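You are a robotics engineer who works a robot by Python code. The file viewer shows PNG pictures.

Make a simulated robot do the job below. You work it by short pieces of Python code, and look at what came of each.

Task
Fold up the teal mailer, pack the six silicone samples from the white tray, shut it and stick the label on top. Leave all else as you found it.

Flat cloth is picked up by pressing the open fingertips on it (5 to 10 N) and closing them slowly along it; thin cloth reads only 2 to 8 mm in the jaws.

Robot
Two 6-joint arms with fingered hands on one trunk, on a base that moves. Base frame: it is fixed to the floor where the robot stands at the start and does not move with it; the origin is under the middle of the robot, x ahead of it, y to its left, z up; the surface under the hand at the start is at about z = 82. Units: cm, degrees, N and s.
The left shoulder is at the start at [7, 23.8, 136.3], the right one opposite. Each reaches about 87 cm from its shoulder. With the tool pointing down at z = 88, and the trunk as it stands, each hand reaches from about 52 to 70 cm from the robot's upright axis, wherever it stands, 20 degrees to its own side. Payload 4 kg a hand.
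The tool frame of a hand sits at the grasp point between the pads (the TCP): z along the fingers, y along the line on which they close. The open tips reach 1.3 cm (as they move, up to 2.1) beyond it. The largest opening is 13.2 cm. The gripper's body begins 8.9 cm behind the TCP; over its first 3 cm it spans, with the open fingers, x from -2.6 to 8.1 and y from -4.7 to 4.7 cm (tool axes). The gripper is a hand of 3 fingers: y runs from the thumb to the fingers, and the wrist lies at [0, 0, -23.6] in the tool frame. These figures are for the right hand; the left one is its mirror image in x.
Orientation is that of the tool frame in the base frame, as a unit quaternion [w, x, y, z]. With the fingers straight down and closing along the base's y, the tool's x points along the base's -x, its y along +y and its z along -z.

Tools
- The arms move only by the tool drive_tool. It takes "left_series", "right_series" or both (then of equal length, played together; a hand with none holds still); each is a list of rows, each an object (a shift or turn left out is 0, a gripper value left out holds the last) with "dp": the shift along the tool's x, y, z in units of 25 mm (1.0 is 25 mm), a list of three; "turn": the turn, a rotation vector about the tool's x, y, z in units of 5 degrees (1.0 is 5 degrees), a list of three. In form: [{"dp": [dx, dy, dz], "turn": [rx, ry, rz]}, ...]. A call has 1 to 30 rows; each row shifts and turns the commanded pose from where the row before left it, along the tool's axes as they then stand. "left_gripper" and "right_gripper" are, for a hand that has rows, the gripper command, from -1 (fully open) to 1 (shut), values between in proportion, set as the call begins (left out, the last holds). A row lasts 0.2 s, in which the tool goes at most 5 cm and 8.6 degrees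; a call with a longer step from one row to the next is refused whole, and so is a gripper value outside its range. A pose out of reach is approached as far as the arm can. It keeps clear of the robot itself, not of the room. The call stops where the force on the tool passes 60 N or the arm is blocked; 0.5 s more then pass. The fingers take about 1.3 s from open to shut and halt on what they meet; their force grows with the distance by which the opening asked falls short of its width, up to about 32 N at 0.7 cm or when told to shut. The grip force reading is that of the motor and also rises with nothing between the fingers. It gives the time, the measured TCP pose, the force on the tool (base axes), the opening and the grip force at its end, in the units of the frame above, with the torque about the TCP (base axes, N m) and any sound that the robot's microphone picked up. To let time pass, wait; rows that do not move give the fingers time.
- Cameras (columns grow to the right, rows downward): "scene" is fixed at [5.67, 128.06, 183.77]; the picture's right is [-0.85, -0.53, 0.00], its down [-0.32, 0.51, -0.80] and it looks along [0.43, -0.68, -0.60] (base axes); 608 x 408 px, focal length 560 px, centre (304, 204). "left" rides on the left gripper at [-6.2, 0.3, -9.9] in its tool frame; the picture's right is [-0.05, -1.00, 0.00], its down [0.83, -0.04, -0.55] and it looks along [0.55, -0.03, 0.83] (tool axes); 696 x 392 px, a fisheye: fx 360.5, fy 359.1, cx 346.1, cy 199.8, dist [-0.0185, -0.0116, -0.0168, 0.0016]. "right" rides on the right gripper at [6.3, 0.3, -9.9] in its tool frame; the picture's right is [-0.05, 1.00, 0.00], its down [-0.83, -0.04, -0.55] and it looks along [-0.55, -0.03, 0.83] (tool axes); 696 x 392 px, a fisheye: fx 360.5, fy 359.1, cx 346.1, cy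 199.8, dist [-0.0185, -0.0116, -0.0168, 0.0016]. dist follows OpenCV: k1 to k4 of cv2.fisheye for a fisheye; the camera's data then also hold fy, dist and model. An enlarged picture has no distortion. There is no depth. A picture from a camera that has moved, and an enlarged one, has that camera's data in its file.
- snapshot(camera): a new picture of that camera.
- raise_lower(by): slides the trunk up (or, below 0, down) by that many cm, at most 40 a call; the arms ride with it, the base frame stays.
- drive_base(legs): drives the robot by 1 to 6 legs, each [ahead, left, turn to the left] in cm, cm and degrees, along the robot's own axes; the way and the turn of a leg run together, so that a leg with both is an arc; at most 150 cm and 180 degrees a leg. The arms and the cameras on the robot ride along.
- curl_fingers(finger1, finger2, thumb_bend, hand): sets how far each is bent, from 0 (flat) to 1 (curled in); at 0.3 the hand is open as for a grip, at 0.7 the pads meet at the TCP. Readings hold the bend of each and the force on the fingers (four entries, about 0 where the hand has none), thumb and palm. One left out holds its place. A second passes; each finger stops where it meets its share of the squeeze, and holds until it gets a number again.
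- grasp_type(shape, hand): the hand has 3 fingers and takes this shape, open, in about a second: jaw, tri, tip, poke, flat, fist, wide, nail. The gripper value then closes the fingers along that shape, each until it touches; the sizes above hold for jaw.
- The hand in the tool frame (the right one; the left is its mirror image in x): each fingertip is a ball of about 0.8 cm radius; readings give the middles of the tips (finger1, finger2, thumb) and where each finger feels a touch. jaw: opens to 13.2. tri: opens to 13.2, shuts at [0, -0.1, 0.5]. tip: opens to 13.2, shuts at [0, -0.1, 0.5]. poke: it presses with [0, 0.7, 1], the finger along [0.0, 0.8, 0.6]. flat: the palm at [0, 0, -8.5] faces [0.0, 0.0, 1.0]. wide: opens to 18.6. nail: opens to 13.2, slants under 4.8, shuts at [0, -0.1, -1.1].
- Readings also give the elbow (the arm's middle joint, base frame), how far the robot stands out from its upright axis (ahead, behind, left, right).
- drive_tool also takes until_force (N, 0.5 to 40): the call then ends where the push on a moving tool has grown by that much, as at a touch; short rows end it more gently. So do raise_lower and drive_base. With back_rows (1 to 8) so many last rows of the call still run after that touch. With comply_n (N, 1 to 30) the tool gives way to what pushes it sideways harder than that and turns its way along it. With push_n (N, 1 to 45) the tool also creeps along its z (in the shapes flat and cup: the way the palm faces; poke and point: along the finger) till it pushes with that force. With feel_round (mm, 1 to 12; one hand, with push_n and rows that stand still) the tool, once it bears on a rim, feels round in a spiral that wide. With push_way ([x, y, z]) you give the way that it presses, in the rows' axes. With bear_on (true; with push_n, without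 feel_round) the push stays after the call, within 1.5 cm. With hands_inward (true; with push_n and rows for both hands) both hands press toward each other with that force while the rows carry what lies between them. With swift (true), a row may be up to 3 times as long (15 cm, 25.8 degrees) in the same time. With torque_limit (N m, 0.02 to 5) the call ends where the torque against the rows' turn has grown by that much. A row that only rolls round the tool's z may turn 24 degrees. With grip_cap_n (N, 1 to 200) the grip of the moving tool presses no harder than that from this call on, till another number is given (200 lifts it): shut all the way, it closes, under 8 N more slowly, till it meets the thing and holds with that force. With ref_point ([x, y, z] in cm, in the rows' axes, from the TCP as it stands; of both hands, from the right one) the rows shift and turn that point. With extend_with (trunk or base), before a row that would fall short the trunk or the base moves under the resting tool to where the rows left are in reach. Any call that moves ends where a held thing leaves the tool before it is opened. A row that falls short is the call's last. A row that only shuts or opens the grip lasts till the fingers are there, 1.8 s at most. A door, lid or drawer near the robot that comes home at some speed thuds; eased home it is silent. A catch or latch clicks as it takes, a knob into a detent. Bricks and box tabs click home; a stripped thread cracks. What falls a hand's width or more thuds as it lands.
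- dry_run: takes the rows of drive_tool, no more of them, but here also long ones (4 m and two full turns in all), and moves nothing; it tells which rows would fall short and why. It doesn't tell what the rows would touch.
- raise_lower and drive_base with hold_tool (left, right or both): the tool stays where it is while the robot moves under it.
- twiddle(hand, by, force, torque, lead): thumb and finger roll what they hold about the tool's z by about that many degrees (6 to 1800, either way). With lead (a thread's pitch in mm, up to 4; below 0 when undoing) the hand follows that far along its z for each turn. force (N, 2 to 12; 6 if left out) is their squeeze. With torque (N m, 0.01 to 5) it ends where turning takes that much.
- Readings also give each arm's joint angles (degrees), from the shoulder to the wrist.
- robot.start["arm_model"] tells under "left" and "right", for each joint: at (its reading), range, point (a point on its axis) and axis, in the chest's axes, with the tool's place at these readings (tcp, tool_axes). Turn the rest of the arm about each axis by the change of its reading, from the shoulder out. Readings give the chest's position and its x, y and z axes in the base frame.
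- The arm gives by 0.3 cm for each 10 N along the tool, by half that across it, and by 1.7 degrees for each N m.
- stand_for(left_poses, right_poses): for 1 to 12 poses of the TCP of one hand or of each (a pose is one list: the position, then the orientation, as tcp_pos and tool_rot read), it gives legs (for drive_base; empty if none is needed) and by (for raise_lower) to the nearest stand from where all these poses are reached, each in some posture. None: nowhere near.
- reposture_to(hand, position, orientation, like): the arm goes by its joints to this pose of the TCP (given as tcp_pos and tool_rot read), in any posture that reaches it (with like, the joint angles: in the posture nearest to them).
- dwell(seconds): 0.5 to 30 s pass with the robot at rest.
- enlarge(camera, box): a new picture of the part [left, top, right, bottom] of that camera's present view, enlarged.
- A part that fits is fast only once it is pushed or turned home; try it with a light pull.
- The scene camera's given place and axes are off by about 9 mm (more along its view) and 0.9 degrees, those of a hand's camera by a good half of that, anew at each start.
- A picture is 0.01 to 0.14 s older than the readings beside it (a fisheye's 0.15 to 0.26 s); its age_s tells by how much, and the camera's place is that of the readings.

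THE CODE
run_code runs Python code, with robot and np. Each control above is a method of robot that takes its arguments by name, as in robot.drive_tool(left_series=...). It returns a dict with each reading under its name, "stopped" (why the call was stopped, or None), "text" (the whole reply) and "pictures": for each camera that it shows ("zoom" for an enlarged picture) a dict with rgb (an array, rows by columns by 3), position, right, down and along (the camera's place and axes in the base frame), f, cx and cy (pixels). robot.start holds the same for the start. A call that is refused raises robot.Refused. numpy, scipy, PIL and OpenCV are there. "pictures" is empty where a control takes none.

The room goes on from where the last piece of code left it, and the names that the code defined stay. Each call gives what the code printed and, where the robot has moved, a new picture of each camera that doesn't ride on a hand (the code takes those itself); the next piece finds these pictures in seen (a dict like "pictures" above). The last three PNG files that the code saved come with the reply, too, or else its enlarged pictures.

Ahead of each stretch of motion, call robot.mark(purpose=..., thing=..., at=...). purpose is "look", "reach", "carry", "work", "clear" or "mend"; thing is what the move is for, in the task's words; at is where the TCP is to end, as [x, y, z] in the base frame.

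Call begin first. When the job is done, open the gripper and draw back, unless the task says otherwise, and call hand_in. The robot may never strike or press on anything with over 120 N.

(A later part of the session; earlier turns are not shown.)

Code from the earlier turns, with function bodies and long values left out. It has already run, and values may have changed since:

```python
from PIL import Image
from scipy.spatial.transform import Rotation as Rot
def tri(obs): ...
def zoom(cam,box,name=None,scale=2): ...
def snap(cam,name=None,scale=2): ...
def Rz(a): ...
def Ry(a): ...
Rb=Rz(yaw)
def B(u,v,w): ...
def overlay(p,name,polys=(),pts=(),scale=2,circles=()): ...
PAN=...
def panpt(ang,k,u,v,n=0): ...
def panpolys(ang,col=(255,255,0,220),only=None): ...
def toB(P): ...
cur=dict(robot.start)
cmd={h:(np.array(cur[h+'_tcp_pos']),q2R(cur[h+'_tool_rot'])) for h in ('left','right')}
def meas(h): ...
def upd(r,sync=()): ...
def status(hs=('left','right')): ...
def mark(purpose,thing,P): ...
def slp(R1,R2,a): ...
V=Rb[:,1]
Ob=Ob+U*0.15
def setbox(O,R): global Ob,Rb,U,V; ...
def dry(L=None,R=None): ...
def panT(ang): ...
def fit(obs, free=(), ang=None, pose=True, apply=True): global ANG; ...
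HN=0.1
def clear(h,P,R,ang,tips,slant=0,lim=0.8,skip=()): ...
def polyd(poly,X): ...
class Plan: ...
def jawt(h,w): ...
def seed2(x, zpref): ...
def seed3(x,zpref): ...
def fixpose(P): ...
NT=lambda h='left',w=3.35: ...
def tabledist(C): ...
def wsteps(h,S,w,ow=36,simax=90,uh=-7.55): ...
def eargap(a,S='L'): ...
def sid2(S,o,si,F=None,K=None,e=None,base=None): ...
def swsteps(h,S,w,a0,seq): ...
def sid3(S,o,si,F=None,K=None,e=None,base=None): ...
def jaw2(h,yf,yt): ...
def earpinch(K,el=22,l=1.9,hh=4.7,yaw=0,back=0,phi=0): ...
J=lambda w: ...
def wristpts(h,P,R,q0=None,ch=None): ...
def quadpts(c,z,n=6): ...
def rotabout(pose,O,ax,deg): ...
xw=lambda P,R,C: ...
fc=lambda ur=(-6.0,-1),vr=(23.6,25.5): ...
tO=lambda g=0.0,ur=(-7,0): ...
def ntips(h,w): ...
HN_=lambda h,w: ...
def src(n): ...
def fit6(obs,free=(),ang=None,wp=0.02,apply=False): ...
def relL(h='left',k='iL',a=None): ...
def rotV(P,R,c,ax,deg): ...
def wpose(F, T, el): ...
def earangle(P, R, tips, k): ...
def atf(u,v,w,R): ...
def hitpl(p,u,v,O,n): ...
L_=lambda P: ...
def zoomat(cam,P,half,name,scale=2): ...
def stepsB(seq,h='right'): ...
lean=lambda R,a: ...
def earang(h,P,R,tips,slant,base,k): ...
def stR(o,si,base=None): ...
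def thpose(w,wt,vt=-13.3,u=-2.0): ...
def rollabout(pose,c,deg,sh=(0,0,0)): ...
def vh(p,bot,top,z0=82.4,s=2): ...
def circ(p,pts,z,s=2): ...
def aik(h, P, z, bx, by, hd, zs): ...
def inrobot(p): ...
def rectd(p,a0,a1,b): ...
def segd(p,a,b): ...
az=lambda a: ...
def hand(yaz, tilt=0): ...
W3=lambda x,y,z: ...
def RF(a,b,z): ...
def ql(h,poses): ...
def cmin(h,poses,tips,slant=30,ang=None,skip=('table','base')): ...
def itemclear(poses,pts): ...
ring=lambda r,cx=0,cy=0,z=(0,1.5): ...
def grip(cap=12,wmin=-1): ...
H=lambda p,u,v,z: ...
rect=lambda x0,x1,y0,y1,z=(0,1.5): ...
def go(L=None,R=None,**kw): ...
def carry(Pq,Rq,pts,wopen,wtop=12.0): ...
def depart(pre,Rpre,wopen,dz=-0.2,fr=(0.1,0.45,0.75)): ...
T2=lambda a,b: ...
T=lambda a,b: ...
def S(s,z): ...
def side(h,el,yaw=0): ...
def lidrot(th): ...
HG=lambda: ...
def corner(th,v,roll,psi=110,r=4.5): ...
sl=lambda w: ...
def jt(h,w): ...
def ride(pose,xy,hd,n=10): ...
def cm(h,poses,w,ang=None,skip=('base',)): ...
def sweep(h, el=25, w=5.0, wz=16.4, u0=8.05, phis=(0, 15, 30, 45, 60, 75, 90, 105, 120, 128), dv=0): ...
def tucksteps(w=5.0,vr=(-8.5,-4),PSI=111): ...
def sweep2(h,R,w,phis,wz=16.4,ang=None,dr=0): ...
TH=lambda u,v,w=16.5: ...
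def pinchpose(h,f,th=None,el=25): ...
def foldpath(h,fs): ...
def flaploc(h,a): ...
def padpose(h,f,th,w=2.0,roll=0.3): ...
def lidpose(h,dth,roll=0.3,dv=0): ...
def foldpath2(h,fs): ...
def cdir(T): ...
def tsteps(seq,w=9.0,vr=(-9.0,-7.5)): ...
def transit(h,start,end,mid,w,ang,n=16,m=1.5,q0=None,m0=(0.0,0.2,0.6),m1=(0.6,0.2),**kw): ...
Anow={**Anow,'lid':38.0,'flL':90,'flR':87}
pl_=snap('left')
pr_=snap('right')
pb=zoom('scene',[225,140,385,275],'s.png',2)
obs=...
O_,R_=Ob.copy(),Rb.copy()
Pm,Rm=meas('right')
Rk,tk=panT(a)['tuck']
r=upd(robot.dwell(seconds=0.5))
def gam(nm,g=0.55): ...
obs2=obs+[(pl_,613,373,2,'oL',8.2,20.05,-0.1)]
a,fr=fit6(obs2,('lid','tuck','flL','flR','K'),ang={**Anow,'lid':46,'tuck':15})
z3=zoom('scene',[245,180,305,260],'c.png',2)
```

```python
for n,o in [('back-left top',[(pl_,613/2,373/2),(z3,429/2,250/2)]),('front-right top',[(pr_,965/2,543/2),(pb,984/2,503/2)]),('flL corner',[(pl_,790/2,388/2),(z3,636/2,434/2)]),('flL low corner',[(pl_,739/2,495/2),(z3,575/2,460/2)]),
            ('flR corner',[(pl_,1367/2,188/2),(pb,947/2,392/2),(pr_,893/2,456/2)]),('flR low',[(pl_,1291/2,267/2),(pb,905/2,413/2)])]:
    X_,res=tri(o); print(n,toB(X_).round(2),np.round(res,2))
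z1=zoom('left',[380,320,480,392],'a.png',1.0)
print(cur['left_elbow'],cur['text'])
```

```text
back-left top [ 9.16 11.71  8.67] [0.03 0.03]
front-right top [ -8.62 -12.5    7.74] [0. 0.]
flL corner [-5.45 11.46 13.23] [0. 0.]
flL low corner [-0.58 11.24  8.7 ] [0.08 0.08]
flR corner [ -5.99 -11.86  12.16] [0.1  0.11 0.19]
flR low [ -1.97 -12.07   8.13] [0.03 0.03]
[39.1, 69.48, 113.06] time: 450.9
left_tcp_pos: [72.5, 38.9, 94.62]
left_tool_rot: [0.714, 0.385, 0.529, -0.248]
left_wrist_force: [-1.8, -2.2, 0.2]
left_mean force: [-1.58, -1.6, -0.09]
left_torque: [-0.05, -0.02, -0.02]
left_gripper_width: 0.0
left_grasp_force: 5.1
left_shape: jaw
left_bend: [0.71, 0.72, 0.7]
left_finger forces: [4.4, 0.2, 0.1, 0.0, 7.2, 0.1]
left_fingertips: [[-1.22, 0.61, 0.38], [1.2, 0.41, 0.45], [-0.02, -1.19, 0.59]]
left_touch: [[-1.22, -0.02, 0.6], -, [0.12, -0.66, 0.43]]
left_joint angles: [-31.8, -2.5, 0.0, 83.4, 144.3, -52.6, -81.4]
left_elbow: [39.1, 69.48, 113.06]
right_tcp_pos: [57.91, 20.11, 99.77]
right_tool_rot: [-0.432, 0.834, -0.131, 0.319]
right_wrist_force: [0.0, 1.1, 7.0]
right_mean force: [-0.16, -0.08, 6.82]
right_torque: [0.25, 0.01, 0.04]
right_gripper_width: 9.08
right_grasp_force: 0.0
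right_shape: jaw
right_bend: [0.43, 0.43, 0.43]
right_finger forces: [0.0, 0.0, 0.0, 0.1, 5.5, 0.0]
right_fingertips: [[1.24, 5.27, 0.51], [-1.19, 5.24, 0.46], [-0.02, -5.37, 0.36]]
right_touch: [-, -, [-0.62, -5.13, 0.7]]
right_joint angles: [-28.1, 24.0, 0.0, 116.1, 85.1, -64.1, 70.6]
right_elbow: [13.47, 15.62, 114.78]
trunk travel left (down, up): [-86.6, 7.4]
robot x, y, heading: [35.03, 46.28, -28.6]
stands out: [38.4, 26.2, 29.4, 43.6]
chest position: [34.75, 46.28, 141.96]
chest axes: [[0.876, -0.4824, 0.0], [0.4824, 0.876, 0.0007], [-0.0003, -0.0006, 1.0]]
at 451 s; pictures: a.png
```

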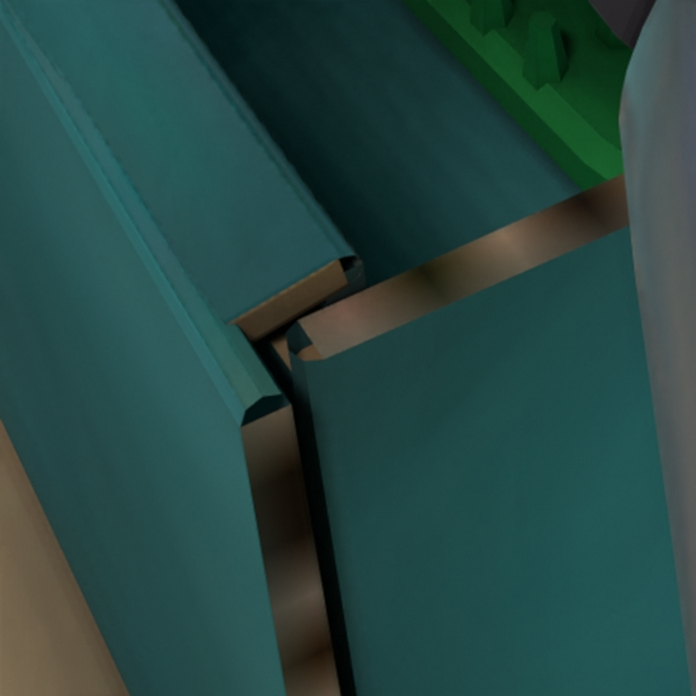

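```python
import inspect
print(PAN)
print(Anow)
print(HN)
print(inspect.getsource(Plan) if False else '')
ps=zoom('scene',[225,140,385,275],'a.png',2)
pl=snap('left'); pl=snap('left','b.png',2)
pr=snap('right'); pr=snap('right','c.png',2)
status()
```

```text
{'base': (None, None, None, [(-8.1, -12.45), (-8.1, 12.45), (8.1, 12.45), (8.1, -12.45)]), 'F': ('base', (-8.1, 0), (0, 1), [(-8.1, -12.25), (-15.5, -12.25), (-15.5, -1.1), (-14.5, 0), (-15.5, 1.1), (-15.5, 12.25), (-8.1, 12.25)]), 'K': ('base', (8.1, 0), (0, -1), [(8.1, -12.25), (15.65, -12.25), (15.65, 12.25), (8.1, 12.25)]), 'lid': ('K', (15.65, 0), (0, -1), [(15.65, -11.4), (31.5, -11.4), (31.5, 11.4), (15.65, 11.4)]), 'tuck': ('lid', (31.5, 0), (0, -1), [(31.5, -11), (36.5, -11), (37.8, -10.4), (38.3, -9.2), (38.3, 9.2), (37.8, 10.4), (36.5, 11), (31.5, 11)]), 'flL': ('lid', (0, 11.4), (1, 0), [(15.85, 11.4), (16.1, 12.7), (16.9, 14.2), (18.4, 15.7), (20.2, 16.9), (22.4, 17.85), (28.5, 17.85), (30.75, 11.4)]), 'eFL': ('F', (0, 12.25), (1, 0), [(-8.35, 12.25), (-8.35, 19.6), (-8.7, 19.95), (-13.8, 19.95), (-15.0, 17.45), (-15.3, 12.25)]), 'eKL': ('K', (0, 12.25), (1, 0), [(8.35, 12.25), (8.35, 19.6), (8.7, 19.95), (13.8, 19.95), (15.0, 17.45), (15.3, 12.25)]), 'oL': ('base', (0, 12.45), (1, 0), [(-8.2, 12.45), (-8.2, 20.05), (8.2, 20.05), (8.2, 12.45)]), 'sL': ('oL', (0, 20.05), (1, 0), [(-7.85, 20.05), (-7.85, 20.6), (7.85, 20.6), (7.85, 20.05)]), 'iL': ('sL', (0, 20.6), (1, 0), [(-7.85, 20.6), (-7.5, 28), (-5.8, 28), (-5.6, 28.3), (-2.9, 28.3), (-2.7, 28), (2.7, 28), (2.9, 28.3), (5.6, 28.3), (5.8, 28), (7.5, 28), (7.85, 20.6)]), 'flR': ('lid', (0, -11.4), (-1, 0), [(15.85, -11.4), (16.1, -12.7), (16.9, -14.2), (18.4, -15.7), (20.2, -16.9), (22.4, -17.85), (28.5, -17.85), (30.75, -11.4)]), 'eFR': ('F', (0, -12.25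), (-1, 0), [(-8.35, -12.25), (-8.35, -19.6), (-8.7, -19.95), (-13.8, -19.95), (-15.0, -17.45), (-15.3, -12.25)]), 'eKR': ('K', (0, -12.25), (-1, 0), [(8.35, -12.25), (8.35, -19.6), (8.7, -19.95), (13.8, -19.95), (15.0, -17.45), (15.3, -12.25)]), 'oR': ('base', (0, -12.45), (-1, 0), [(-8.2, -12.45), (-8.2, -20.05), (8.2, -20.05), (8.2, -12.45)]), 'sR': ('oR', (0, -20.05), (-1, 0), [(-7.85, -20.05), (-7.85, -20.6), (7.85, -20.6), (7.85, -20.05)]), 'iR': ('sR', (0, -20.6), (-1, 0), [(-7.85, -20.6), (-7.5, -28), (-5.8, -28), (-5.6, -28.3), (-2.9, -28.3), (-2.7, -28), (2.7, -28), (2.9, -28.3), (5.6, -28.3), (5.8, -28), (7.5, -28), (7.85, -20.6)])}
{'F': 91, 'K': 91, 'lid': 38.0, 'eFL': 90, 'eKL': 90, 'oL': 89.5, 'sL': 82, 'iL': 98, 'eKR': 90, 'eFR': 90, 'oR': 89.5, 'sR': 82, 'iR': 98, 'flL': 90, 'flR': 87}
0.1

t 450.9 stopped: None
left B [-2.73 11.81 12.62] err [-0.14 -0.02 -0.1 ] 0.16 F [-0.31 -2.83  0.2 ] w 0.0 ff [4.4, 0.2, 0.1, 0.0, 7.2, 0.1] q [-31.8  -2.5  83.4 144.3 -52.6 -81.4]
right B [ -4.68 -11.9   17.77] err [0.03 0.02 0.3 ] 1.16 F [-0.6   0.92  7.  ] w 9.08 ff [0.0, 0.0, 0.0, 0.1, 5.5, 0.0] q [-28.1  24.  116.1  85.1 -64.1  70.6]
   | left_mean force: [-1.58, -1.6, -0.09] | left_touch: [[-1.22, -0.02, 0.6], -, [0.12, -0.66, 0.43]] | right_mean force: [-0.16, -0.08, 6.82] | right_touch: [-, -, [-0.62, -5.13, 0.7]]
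at 451 s; pictures: a.png, b.png, c.png
```

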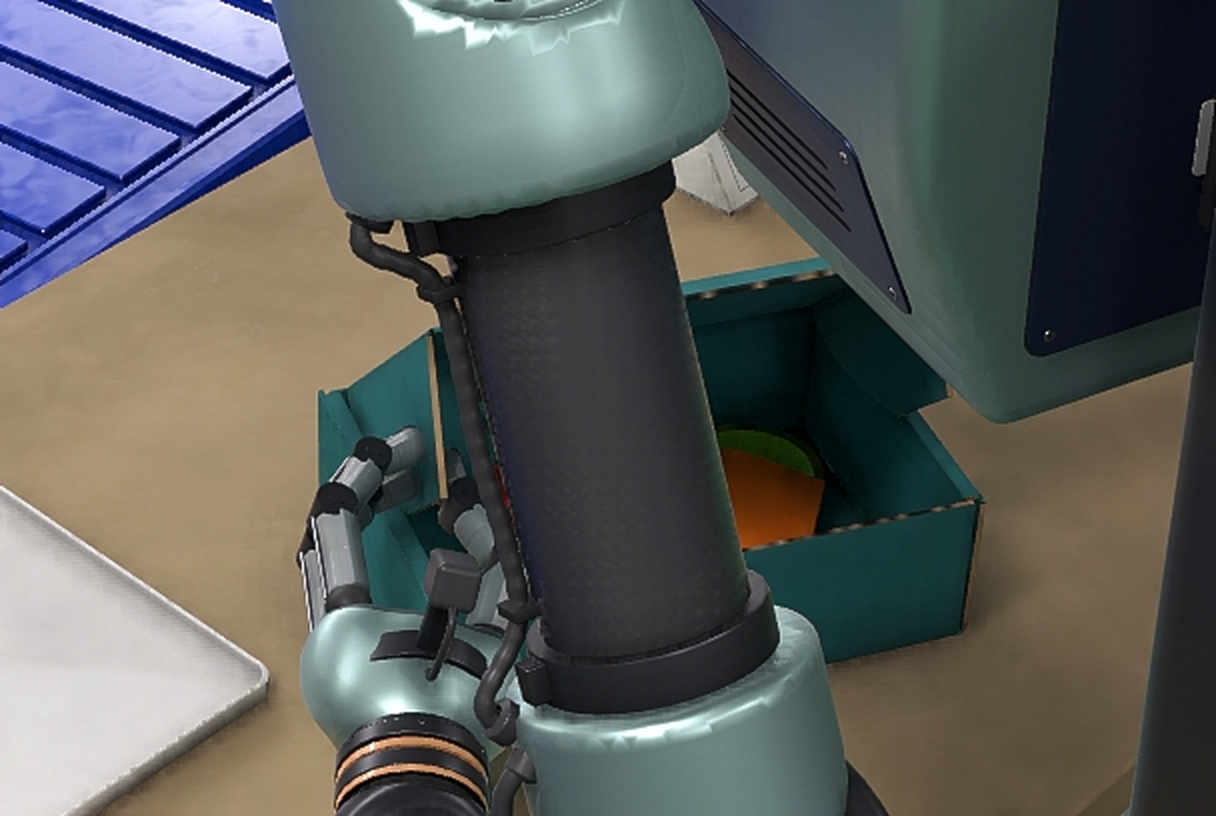

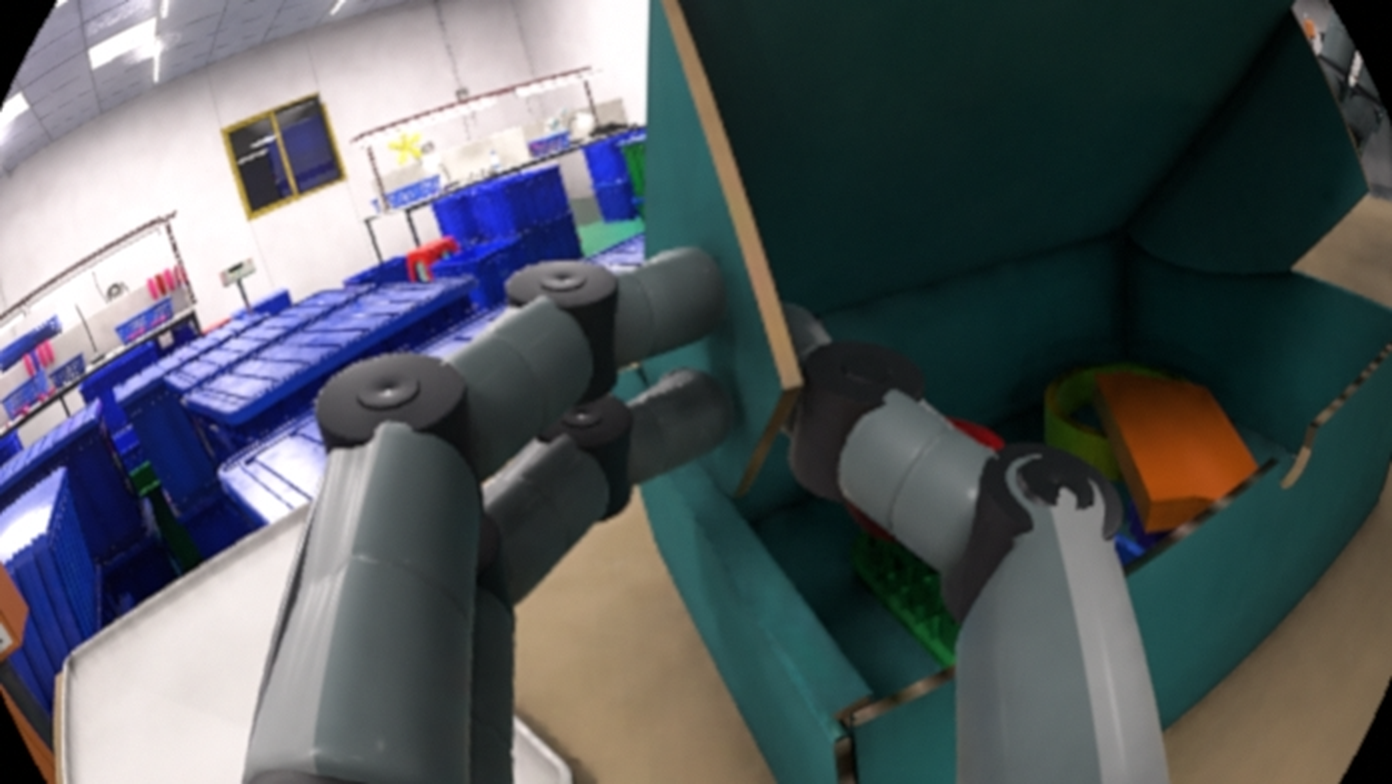

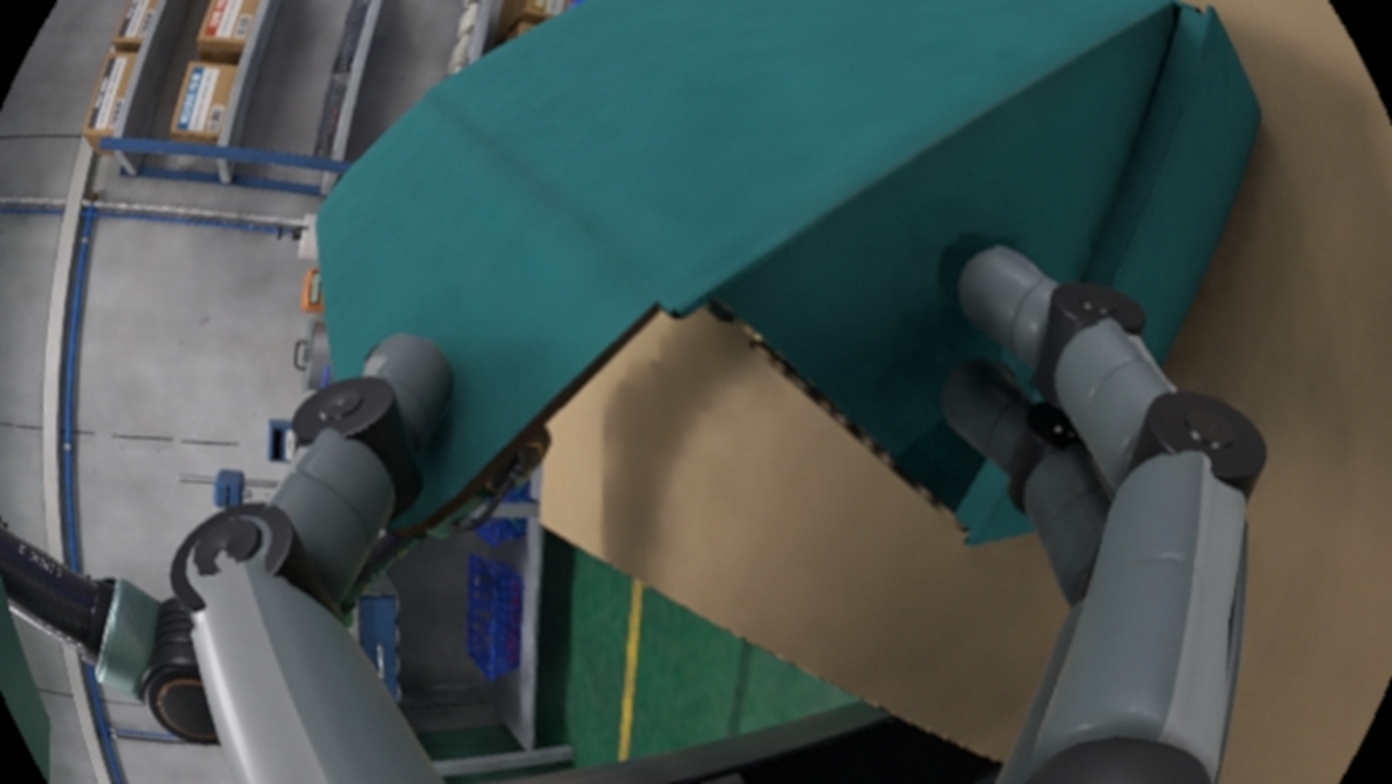

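```python
for n in ['__init__','solve','show']:
    pass
print([k for k in dir(Plan) if not k.startswith('__')])
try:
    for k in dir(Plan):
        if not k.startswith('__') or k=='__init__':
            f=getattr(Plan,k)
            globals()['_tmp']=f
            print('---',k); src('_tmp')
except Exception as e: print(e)
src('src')
print(obs2 and [(o[1:]) for o in obs2])
print(fr)
print({k:v for k,v in cur.items() if k not in ('text','pictures')})
```

```text
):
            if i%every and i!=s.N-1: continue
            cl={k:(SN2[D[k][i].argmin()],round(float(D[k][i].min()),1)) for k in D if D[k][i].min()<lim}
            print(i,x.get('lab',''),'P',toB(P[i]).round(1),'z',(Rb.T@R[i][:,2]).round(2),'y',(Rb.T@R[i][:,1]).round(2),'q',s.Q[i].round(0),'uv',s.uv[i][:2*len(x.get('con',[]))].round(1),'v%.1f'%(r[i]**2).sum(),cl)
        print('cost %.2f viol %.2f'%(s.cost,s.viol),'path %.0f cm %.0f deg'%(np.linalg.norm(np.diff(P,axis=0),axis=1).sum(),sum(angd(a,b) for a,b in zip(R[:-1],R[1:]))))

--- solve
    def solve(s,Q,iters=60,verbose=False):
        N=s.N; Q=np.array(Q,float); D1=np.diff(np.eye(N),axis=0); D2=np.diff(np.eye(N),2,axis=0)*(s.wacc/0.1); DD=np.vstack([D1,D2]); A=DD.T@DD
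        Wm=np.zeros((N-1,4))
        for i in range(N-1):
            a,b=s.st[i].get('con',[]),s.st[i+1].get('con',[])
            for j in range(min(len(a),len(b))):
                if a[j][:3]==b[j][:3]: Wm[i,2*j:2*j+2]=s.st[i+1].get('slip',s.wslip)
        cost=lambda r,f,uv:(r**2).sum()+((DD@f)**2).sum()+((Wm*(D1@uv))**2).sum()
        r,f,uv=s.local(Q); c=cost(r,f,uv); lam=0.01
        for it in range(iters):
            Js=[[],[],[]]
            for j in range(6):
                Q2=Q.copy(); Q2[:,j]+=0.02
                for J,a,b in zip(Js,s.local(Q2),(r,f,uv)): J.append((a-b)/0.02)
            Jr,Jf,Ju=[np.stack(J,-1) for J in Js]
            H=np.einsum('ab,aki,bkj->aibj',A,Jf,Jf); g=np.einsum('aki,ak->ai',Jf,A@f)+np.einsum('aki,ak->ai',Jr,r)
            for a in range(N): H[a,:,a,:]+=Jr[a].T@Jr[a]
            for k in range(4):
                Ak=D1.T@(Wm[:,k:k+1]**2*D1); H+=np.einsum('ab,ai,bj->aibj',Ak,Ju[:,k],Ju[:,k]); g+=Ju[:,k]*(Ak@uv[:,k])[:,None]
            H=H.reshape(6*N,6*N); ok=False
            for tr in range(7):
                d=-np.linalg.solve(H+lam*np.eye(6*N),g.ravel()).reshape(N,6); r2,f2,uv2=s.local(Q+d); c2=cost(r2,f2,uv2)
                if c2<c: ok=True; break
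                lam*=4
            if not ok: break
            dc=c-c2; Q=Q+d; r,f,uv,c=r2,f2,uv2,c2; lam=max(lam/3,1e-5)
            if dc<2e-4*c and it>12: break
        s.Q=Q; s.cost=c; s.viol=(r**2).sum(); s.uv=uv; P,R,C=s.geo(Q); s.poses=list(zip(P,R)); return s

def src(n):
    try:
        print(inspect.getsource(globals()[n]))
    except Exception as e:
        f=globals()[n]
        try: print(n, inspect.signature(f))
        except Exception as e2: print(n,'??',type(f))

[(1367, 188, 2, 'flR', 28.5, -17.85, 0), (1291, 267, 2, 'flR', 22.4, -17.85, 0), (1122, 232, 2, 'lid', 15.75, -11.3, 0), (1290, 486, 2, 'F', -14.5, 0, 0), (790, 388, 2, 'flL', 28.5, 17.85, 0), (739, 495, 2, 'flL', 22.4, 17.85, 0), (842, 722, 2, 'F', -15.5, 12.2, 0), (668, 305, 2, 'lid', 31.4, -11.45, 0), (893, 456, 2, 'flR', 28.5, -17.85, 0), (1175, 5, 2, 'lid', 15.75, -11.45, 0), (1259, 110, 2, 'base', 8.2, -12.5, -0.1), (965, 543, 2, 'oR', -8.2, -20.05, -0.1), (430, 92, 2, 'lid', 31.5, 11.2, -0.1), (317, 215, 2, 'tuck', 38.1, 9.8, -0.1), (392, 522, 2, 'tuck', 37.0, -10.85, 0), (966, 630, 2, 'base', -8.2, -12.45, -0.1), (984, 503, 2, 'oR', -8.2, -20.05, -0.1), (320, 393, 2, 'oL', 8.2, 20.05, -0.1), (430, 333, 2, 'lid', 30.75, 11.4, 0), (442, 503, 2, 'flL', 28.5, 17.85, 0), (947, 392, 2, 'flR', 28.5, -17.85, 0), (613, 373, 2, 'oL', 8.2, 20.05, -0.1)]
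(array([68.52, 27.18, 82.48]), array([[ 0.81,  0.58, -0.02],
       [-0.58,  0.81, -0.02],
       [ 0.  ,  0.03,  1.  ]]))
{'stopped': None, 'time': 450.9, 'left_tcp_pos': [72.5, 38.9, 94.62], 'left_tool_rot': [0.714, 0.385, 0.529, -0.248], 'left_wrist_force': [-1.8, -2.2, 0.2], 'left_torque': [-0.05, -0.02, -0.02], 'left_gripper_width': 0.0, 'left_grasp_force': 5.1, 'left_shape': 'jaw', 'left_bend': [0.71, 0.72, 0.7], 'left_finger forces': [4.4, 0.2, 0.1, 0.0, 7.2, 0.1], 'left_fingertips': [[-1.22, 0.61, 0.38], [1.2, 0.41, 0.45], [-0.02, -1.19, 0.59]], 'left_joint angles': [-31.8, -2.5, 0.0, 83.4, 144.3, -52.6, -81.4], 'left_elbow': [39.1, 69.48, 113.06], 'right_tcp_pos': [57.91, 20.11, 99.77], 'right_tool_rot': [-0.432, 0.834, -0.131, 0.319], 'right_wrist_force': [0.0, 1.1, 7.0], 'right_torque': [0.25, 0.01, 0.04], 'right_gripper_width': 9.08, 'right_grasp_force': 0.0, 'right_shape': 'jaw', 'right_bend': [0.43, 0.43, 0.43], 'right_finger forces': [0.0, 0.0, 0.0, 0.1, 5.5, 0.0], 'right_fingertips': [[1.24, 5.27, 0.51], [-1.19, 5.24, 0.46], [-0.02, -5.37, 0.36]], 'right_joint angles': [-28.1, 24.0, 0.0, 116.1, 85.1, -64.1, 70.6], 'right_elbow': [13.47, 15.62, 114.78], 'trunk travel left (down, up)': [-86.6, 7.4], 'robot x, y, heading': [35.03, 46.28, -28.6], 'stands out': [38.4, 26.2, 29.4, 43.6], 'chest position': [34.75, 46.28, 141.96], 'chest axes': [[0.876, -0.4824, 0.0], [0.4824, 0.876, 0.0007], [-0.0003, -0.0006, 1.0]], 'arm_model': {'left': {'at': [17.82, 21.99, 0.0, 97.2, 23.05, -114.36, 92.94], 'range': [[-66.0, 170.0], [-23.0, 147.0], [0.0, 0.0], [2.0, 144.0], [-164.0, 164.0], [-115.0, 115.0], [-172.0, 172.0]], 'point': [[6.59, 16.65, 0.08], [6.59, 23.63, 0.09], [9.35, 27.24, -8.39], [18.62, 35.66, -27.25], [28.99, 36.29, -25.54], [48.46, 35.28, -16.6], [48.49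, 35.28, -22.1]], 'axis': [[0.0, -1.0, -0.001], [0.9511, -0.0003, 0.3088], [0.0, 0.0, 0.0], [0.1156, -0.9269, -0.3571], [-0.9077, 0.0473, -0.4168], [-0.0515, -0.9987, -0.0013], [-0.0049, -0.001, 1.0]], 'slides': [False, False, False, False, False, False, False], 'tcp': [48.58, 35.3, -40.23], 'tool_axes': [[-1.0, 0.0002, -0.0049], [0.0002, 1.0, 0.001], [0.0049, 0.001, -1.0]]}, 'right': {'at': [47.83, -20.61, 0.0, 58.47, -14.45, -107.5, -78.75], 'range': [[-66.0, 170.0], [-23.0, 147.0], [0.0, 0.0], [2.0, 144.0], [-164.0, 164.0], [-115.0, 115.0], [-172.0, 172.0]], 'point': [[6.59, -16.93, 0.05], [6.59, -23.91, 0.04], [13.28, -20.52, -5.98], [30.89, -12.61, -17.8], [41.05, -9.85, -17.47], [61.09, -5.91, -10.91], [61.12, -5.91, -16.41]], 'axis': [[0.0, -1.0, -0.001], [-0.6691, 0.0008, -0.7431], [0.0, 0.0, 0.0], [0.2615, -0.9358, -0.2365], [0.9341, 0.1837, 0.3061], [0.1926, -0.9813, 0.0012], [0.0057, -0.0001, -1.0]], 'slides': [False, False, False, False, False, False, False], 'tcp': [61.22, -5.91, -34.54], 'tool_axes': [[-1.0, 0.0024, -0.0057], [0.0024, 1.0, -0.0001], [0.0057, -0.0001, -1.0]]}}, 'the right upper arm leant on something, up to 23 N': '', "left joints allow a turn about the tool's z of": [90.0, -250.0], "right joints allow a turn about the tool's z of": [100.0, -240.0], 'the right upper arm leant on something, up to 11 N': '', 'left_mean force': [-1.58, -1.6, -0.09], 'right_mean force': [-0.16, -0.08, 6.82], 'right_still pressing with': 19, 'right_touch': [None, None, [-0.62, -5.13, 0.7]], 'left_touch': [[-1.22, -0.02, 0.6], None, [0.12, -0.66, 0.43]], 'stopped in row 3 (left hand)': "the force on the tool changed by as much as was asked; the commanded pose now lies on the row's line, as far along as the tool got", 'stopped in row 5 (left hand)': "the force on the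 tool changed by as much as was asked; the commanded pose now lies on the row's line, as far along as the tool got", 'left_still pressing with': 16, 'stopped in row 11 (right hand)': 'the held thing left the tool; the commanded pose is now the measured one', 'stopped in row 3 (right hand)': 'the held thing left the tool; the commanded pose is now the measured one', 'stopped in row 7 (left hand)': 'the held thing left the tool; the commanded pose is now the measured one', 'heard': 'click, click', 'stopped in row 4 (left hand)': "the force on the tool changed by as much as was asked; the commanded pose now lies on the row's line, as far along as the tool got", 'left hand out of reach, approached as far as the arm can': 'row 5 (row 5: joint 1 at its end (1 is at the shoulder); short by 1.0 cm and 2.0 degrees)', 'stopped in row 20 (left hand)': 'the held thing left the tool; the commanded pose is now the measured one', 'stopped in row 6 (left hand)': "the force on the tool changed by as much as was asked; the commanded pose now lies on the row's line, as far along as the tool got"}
at 451 s; pictures: none, as the robot has not moved
```

```python
cands=[]
for k,v in list(globals().items()):
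    if isinstance(v,dict) and 'rgb' in v and 'position' in v:
        d=np.linalg.norm(np.array(v['position'])-pl['position'])
        cands.append((round(float(d),2),k,v['rgb'].shape,round(float(v['f']),0)))
print(sorted(cands)[:14])
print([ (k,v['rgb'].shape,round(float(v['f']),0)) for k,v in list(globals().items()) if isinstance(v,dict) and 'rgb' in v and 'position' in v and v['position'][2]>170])
import os,glob
fs=sorted(glob.glob('*'),key=os.path.getmtime)[-30:]; print(fs)
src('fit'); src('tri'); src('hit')
```

```text
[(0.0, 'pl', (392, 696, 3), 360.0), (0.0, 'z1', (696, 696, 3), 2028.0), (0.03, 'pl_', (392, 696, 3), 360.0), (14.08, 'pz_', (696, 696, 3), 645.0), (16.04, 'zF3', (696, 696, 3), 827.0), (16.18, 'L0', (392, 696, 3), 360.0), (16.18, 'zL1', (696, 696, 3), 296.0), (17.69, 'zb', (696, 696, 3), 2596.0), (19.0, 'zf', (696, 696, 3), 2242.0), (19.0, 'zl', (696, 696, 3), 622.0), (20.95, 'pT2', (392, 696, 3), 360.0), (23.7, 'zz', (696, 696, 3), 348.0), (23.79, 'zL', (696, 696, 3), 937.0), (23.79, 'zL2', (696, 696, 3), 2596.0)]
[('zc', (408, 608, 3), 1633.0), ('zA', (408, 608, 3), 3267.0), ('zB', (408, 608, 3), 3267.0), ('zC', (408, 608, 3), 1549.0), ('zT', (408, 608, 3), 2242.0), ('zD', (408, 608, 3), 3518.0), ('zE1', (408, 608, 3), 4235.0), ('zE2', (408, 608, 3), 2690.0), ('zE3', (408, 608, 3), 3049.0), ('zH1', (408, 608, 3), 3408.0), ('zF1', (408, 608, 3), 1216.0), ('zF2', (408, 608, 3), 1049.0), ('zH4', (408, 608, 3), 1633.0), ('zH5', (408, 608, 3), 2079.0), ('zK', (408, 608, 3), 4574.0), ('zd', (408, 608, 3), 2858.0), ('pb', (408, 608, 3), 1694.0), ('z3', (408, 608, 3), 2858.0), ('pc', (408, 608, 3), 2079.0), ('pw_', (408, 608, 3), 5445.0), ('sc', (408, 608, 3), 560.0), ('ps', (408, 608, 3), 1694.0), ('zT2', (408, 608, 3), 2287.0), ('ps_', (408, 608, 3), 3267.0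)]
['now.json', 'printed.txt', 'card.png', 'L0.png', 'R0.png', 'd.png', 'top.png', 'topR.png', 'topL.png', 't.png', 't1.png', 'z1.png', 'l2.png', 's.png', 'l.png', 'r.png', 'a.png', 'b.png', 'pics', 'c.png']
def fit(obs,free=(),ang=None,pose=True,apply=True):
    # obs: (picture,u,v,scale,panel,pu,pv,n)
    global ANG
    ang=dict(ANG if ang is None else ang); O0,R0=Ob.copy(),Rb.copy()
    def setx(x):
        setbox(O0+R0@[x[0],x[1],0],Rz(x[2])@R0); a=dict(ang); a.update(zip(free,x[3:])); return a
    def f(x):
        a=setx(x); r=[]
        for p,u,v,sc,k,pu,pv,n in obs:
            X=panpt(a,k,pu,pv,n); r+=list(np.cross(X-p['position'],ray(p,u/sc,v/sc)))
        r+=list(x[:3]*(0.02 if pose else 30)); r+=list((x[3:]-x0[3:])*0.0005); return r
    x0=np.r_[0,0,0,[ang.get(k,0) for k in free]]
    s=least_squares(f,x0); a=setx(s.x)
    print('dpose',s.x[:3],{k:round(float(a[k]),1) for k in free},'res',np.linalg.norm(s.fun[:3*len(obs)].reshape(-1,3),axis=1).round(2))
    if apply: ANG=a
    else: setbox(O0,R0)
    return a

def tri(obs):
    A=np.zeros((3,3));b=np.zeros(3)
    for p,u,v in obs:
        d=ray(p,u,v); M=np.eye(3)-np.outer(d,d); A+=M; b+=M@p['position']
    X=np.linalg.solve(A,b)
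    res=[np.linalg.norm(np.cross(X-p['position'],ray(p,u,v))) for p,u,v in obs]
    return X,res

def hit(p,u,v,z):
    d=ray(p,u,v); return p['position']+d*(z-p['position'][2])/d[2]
at 451 s; pictures: none, as the robot has not moved
```

```python
a=pl_['rgb'].astype(float).mean(-1); b=pl['rgb'].astype(float).mean(-1)
g=lambda x:(255*(x/255)**0.6).astype(np.uint8)
im=np.stack([g(a),g(b),g(b)],-1)
Image.fromarray(im).resize((1392,784),Image.LANCZOS).save('a.png')
```

```text
at 451 s; pictures: a.png
```

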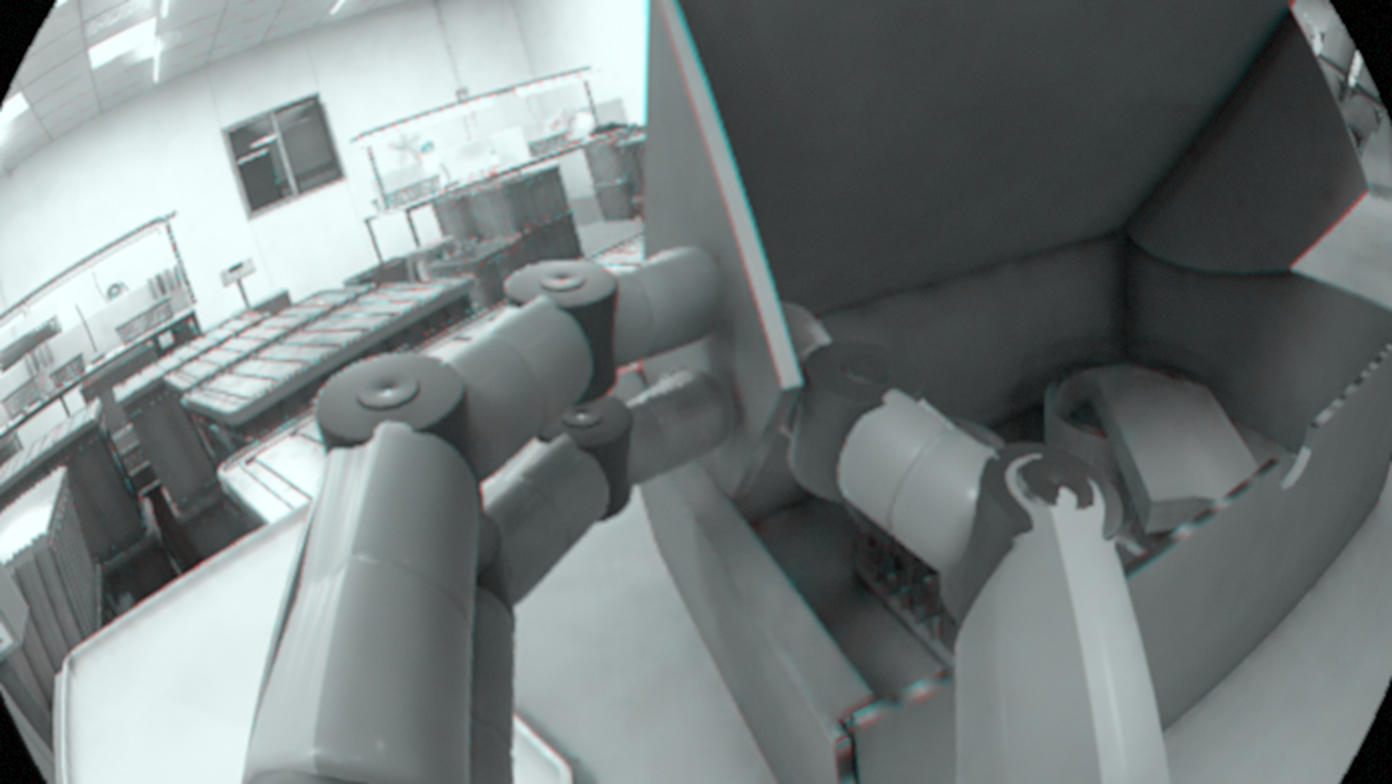

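```python
import linecache
print(cdir.__code__.co_filename, fit6.__code__.co_filename)
ks=[k for k in linecache.cache if k.startswith(cdir.__code__.co_filename[:5])]
print(len(ks),ks[-16:])
print({k:(v if np.ndim(v)<2 else '..') for k,v in pl_.items()})
```

```text
code329 code131
59 ['code332', 'code333', 'code334', 'code335', 'code336', 'code337', 'code338', 'code339', 'code340', 'code341', 'code342', 'code343', 'code344', 'code345', 'code346', 'code347']
{'position': array([65.17, 47.08, 99.29]), 'right': array([-0.78, -0.58, -0.24]), 'down': array([-0.08,  0.47, -0.88]), 'along': array([ 0.63, -0.66, -0.42]), 'f': 360.5, 'cx': 346.1, 'cy': 199.8, 'fy': 359.1, 'dist': array([-0.02, -0.01, -0.02,  0.  ]), 'model': 'fisheye', 'age_s': 0.238, 'rgb': '..'}
at 451 s; pictures: none, as the robot has not moved
```

```python
O_flat,R_flat=Ob.copy(),Rb.copy()
a6,fr=fit6(obs2,('lid','tuck','flL','flR'),{**Anow,'lid':44,'tuck':9})
# flat frame: roll back about the right bottom edge
Of,Rf=fr; e=Of+Rf@np.array([0,-12.45,0]); yaw=np.degrees(np.arctan2(Rf[1,0],Rf[0,0])); Rn=Rz(yaw); On=e+Rn@np.array([0,12.45,0]); print('right edge z',e[2],'yaw',yaw); On[2]=82.1
setbox(*fr)
for h in ('left','right'):
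    P,R=meas(h); print(h,toB(P).round(2),(Rb.T@R).T.round(2),[toB(P+R@np.array(t)).round(2) for t in cur[h+'_fingertips']])
    print(clear(h,P,R,a6,cur[h+'_fingertips'],38 if h=='left' else 20,4.0))
Rt,tt=panT(a6)['tuck']; P,R=meas('right'); print('thumb in tuck',Rt.T@(P+R@np.array(cur['right_fingertips'][2])-tt)-[31.5,0,0])
P,R=meas('left'); PB=toB(P); RB=Rb.T@R
for dth in (0,4,8,10,12):
    Q=Ry(-dth); hg=np.array([8.0,0,7.7]); P2=B(*(hg+Q@(PB-hg)))
    print(dth,toB(P2).round(2),clear('left',P2,R,{**a6,'lid':a6['lid']+dth},cur['left_fingertips'],38,1.5,('flL',)))
    for ps in (45,55,65,75):
        print('    ',ps,clear('left',P2,R,{**a6,'lid':a6['lid']+dth,'tuck':ps},cur['left_fingertips'],38,9).get('tuck'),end='')
    print()
setbox(O_flat,R_flat)
```

```text
dpose [ 0.23 -0.16  0.53  1.77 -0.35 -2.64] {'lid': 44.7, 'tuck': 8.7, 'flL': 89.1, 'flR': 88.7} res [0.23 0.29 0.47 0.02 0.05 0.08 0.27 0.15 0.14 0.17 0.28 0.14 0.07 0.3  0.35 0.23 0.26 0.11 0.16 0.24 0.2  0.21]
right edge z 82.14710694792602 yaw -35.7644176921731
left [-3.44 12.19 11.73] [[ 0.22  0.2  -0.95]
 [ 0.28  0.92  0.26]
 [ 0.93 -0.32  0.15]] [array([-3.19, 12.39, 13.11]), array([-2.64, 12.66, 10.76]), array([-3.23, 10.89, 11.53])]
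{'F': ('thPIP', 1.36), 'lid': ('f1tip', 3.27), 'flL': ('thtip', -0.21), 'eFL': ('thPIP', 2.3), 'oL': ('f2tip', 2.06), 'sL': ('thPIP', 1.68), 'iL': ('thPIP', 1.69), 'table': ('wrist', 3.64)}
right [ -4.27 -11.41  17.62] [[ 0.91  0.06  0.41]
 [ 0.39 -0.47 -0.79]
 [ 0.15  0.88 -0.45]] [array([ -1.02, -13.38,  13.73]), array([ -3.25, -13.55,  12.78]), array([-6.32, -8.56, 21.7 ])]
{'lid': ('f1tip', 1.99), 'tuck': ('thtip', -0.38), 'flR': ('f1tip', 0.94)}
thumb in tuck [ 4.08 -8.56 -0.52]
0 [-3.44 12.19 11.73] {'F': ('thPIP', 1.36)}
     45 ('f1tip', 5.08)     55 ('f1tip', 5.01)     65 ('f1d', 4.72)     75 ('thm', 4.18)
4 [-3.7  12.19 10.93] {'F': ('thm', 0.7), 'oL': ('f2tip', 1.25), 'sL': ('f2tip', 1.15), 'iL': ('thm', 1.17)}
     45 ('cam', 4.77)     55 ('cam', 4.74)     65 ('f1d', 4.74)     75 ('thPIP', 3.82)
8 [-3.89 12.19 10.1 ] {'F': ('thm', -0.11), 'eFL': ('f2tip', 1.21), 'oL': ('f2tip', 0.43), 'sL': ('f2tip', 0.33), 'iL': ('f2tip', 0.57)}
     45 ('cam', 4.36)     55 ('cam', 4.45)     65 ('thPIP', 4.53)     75 ('thPIP', 3.44)
10 [-3.97 12.19  9.68] {'F': ('thm', -0.5), 'eFL': ('f2tip', 0.8), 'oL': ('f2tip', 0.01), 'sL': ('f2tip', -0.08), 'iL': ('f2tip', 0.24)}
     45 ('cam', 4.17)     55 ('cam', 4.33)     65 ('thPIP', 4.34)     75 ('thPIP', 3.25)
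12 [-4.03 12.19  9.27] {'F': ('thm', -0.83), 'eFL': ('f2tip', 0.38), 'oL': ('f2tip', -0.4), 'sL': ('f2tip', -0.49), 'iL': ('f2tip', -0.01), 'table': ('wrist', 1.17)}
     45 ('cam', 4.0)     55 ('cam', 4.23)     65 ('thPIP', 4.14)     75 ('thPIP', 3.06)
at 451 s; pictures: none, as the robot has not moved
```

```python
On[2]=82.12
FRT=(Of.copy(),Rf.copy()); FRN=(On.copy(),Rn.copy())
def blend(s):
    R=slp(FRT[1],FRN[1],s); e0=FRT[0]+FRT[1]@[0,-12.45,0]; e1=FRN[0]+FRN[1]@[0,-12.45,0]
    return e0+(e1-e0)*s+R@np.array([0,12.45,0]),R
setbox(*FRT); a6={**a6}
PL0,RL0=meas('left'); tipsL=np.array(cur['left_fingertips']); cl=(tipsL[0]+tipsL[2])/2
Rk,tk=panT(a6)['flL']; locL=Rk.T@(PL0+RL0@cl-tk)
PR0,RR0=meas('right'); thR=np.array(cur['right_fingertips'][2]); Rt0,tt0=panT(a6)['tuck']; locR=Rt0.T@(PR0+RR0@thR-tt0); Rrel0=Rt0.T@RR0
offR=cmd['right'][0]-PR0; offRR=cmd['right'][1]@RR0.T; offL=cmd['left'][0]-PL0
def Lpose(s,th,pitch):
    setbox(*blend(s)); Rk,tk=panT({**a6,'lid':th})['flL']; R=Rot.from_rotvec(np.radians(pitch)*FRN[1][:,1]).as_matrix()@RL0
    return tk+Rk@locL-R@cl,R
setbox(*FRN)
for th in (52,54,55,56):
    P,R=Lpose(1,th,8); print(th,toB(P).round(2),clear('left',P,R,{**a6,'lid':th},tipsL,38,2.5,('flL',)))
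ql('left',[Lpose(1,55,8)])
# right hand path by planner
seqA=[(44.7,8.7,4.08),(48,9,4.05),(52,10,4.0),(55,12,4.0),(55,24,3.95),(55,36,3.9),(55,48,3.8),(55,60,3.7)]
Anow={**Anow,'flL':89,'flR':88.5,'lid':44.7}
st,seed=tsteps(seqA,vr=(-8.7,-8.4))
st[0]=dict(ang=st[0]['ang'],tips=st[0]['tips'],slant=st[0]['slant'],pose=(PR0,RR0,5,1),m=-1)
seed[0]=(PR0,RR0)
for i in range(1,len(seed)):
    T=seqA[i][0]+seqA[i][1]; R=lidrot(0.6*(T-53.4))@RR0
    seed[i]=(panpt(st[i]['ang'],'tuck',31.5+seqA[i][2],-8.56,-0.925)-R@thR,R)
ql('right',seed); cm('right',seed[1:],9.0,ang=[s['ang'] for s in st[1:]],skip=('base','tuck'))
for (P,R),s in zip(seed,seqA): print(s,toB(P).round(1),(cdir(s[0]+s[1])@R).round(2))
```

```text
52 [-4.01 12.21 10.33] {'F': ('thm', 0.68), 'eFL': ('f2tip', 1.34), 'oL': ('f2tip', 0.57), 'sL': ('f2tip', 0.48), 'iL': ('f2tip', 0.72)}
54 [-4.11 12.21  9.92] {'F': ('thm', 0.32), 'eFL': ('f2tip', 0.93), 'oL': ('f2tip', 0.17), 'sL': ('f2tip', 0.08), 'iL': ('f2tip', 0.39)}
55 [-4.16 12.21  9.71] {'F': ('thm', 0.14), 'eFL': ('f2tip', 0.73), 'oL': ('f2tip', -0.04), 'sL': ('f2tip', -0.12), 'iL': ('f2tip', 0.24)}
56 [-4.2  12.21  9.51] {'F': ('thm', -0.02), 'eFL': ('f2tip', 0.53), 'oL': ('f2tip', -0.24), 'sL': ('f2tip', -0.32), 'iL': ('f2tip', 0.11)}
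left q range [-33.  -2.  84. 141. -46. -75.] [-33.  -2.  84. 141. -46. -75.] max jump [1. 1. 1. 4. 7. 6.] err 0.0 q1 margin 5.4
right q range [-34.  15. 105.  83. -65.  12.] [-27.  24. 116.  99. -54.  71.] max jump [ 2.  2.  3.  4.  3. 11.] err 0.0 q1 margin 22.4
right clear {'lid': (6, 'f1tip', 0.91), 'flR': (1, 'f1tip', 0.7), 'oR': (4, 'f2tip', 1.66), 'sR': (4, 'f2tip', 1.59), 'iR': (4, 'f2tip', 1.87)}
(44.7, 8.7, 4.08) [ -4.4 -12.   17.6] [-0.88  0.41  0.25]
(48, 9, 4.05) [ -4.7 -11.3  17.1] [-0.86  0.43  0.26]
(52, 10, 4.0) [ -5.4 -11.3  16.1] [-0.85  0.46  0.27]
(55, 12, 4.0) [ -5.9 -11.3  15.2] [-0.83  0.48  0.28]
(55, 24, 3.95) [ -5.8 -11.3  14.9] [-0.78  0.55  0.31]
(55, 36, 3.9) [ -5.6 -11.3  14.5] [-0.72  0.6   0.34]
(55, 48, 3.8) [ -5.2 -11.3  14.1] [-0.66  0.66  0.36]
(55, 60, 3.7) [ -4.8 -11.3  13.8] [-0.6   0.7   0.38]
at 451 s; pictures: none, as the robot has not moved
```

```python
def Rpose(s,th,ps,roll=0.6,k=1.0):
    setbox(*blend(s)); dT=th+ps-53.4; Rw=Rb@FRT[1].T
    R=lidrot(roll*dT)@Rw@RR0; Rt,tt=panT({**a6,'lid':th,'tuck':ps})['tuck']
    loc=locR-np.array([0.8*np.radians((1-roll)*dT),0,0])
    return tt+Rt@loc-R@thR+k*offR,offRR@R
ss=[0.25,0.6,0.9,1,1,1,1]; ths=[45,46,47.8,50.2,52.7,55,56.5]; pit=[0.8,2.2,3.8,5.4,6.8,7.7,8]
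pl=[]; pr=[]
for s,th,p in zip(ss,ths,pit):
    P,R=Lpose(s,th,p); pl.append((P+offL*(1-s)-0.1*s*V,R)); t2=min(th,54.6); pr.append(Rpose(s,t2,8.7+(t2-44.7)*0.2))
setbox(*FRN)
print([toB(p[0]).round(2) for p in pl]); print([toB(p[0]).round(2) for p in pr])
assert dry(L=pl,R=pr)
mark('work','mailer lid',pl[-1][0])
r=go(L=pl,R=pr,lg=1,grip_cap_n=14,until_force=14)
Anow={**Anow,'lid':54.6,'tuck':11}
pl_=snap('left'); pl_=snap('left'); overlay(pl_,'l.png',panpolys(Anow,only=['lid','flL','flR','F','oL','tuck']))
pr_=snap('right'); pr_=snap('right'); overlay(pr_,'r.png',panpolys(Anow,only=['lid','F','oR','flR','tuck']))
pb=zoom('scene',[225,140,385,275]); overlay(pb,'s.png',panpolys(Anow,only=['lid','F','oR','oL','flR','flL','tuck']))
```

```text
[array([-3.42, 11.91, 12.33]), array([-3.54, 12.01, 11.84]), array([-3.7 , 12.08, 11.24]), array([-3.88, 12.11, 10.68]), array([-4.04, 12.11, 10.18]), array([-4.15, 12.11,  9.71]), array([-4.22, 12.11,  9.4 ])]
[array([ -4.44, -11.85,  17.27]), array([ -4.6 , -11.65,  17.02]), array([ -4.9 , -11.49,  16.57]), array([ -5.32, -11.44,  15.96]), array([ -5.73, -11.44,  15.31]), array([ -6.02, -11.44,  14.8 ]), array([ -6.02, -11.44,  14.8 ])]
t 453.0 stopped: None
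left B [-4.49 12.17  9.46] err [-0.27  0.07  0.06] 0.89 F [0.35 1.73 0.4 ] w 0.0 ff [13.9, 4.2, 0.1, 0.0, 15.1, 0.0] q [-32.8  -1.9  83.  142.1 -47.5 -77.5]
right B [ -5.99 -11.3   15.  ] err [0.03 0.14 0.2 ] 0.84 F [1.2  1.24 4.5 ] w 8.99 ff [0.0, 0.0, 0.1, 0.0, 4.6, 0.0] q [-32.2  19.6 115.   81.6 -60.9  59.5]
   | left_touch: [[-1.55, 0.21, 0.95], [1.44, -0.28, 0.41], [0.1, -0.62, 0.38]] | right_touch: [-, -, [-0.66, -5.13, 0.62]] | left joints allow a turn about the tool's z of: [90.0, -250.0] | right joints allow a turn about the tool's z of: [110.0, -230.0]
at 453 s; pictures: scene, l.png, r.png, s.png
```

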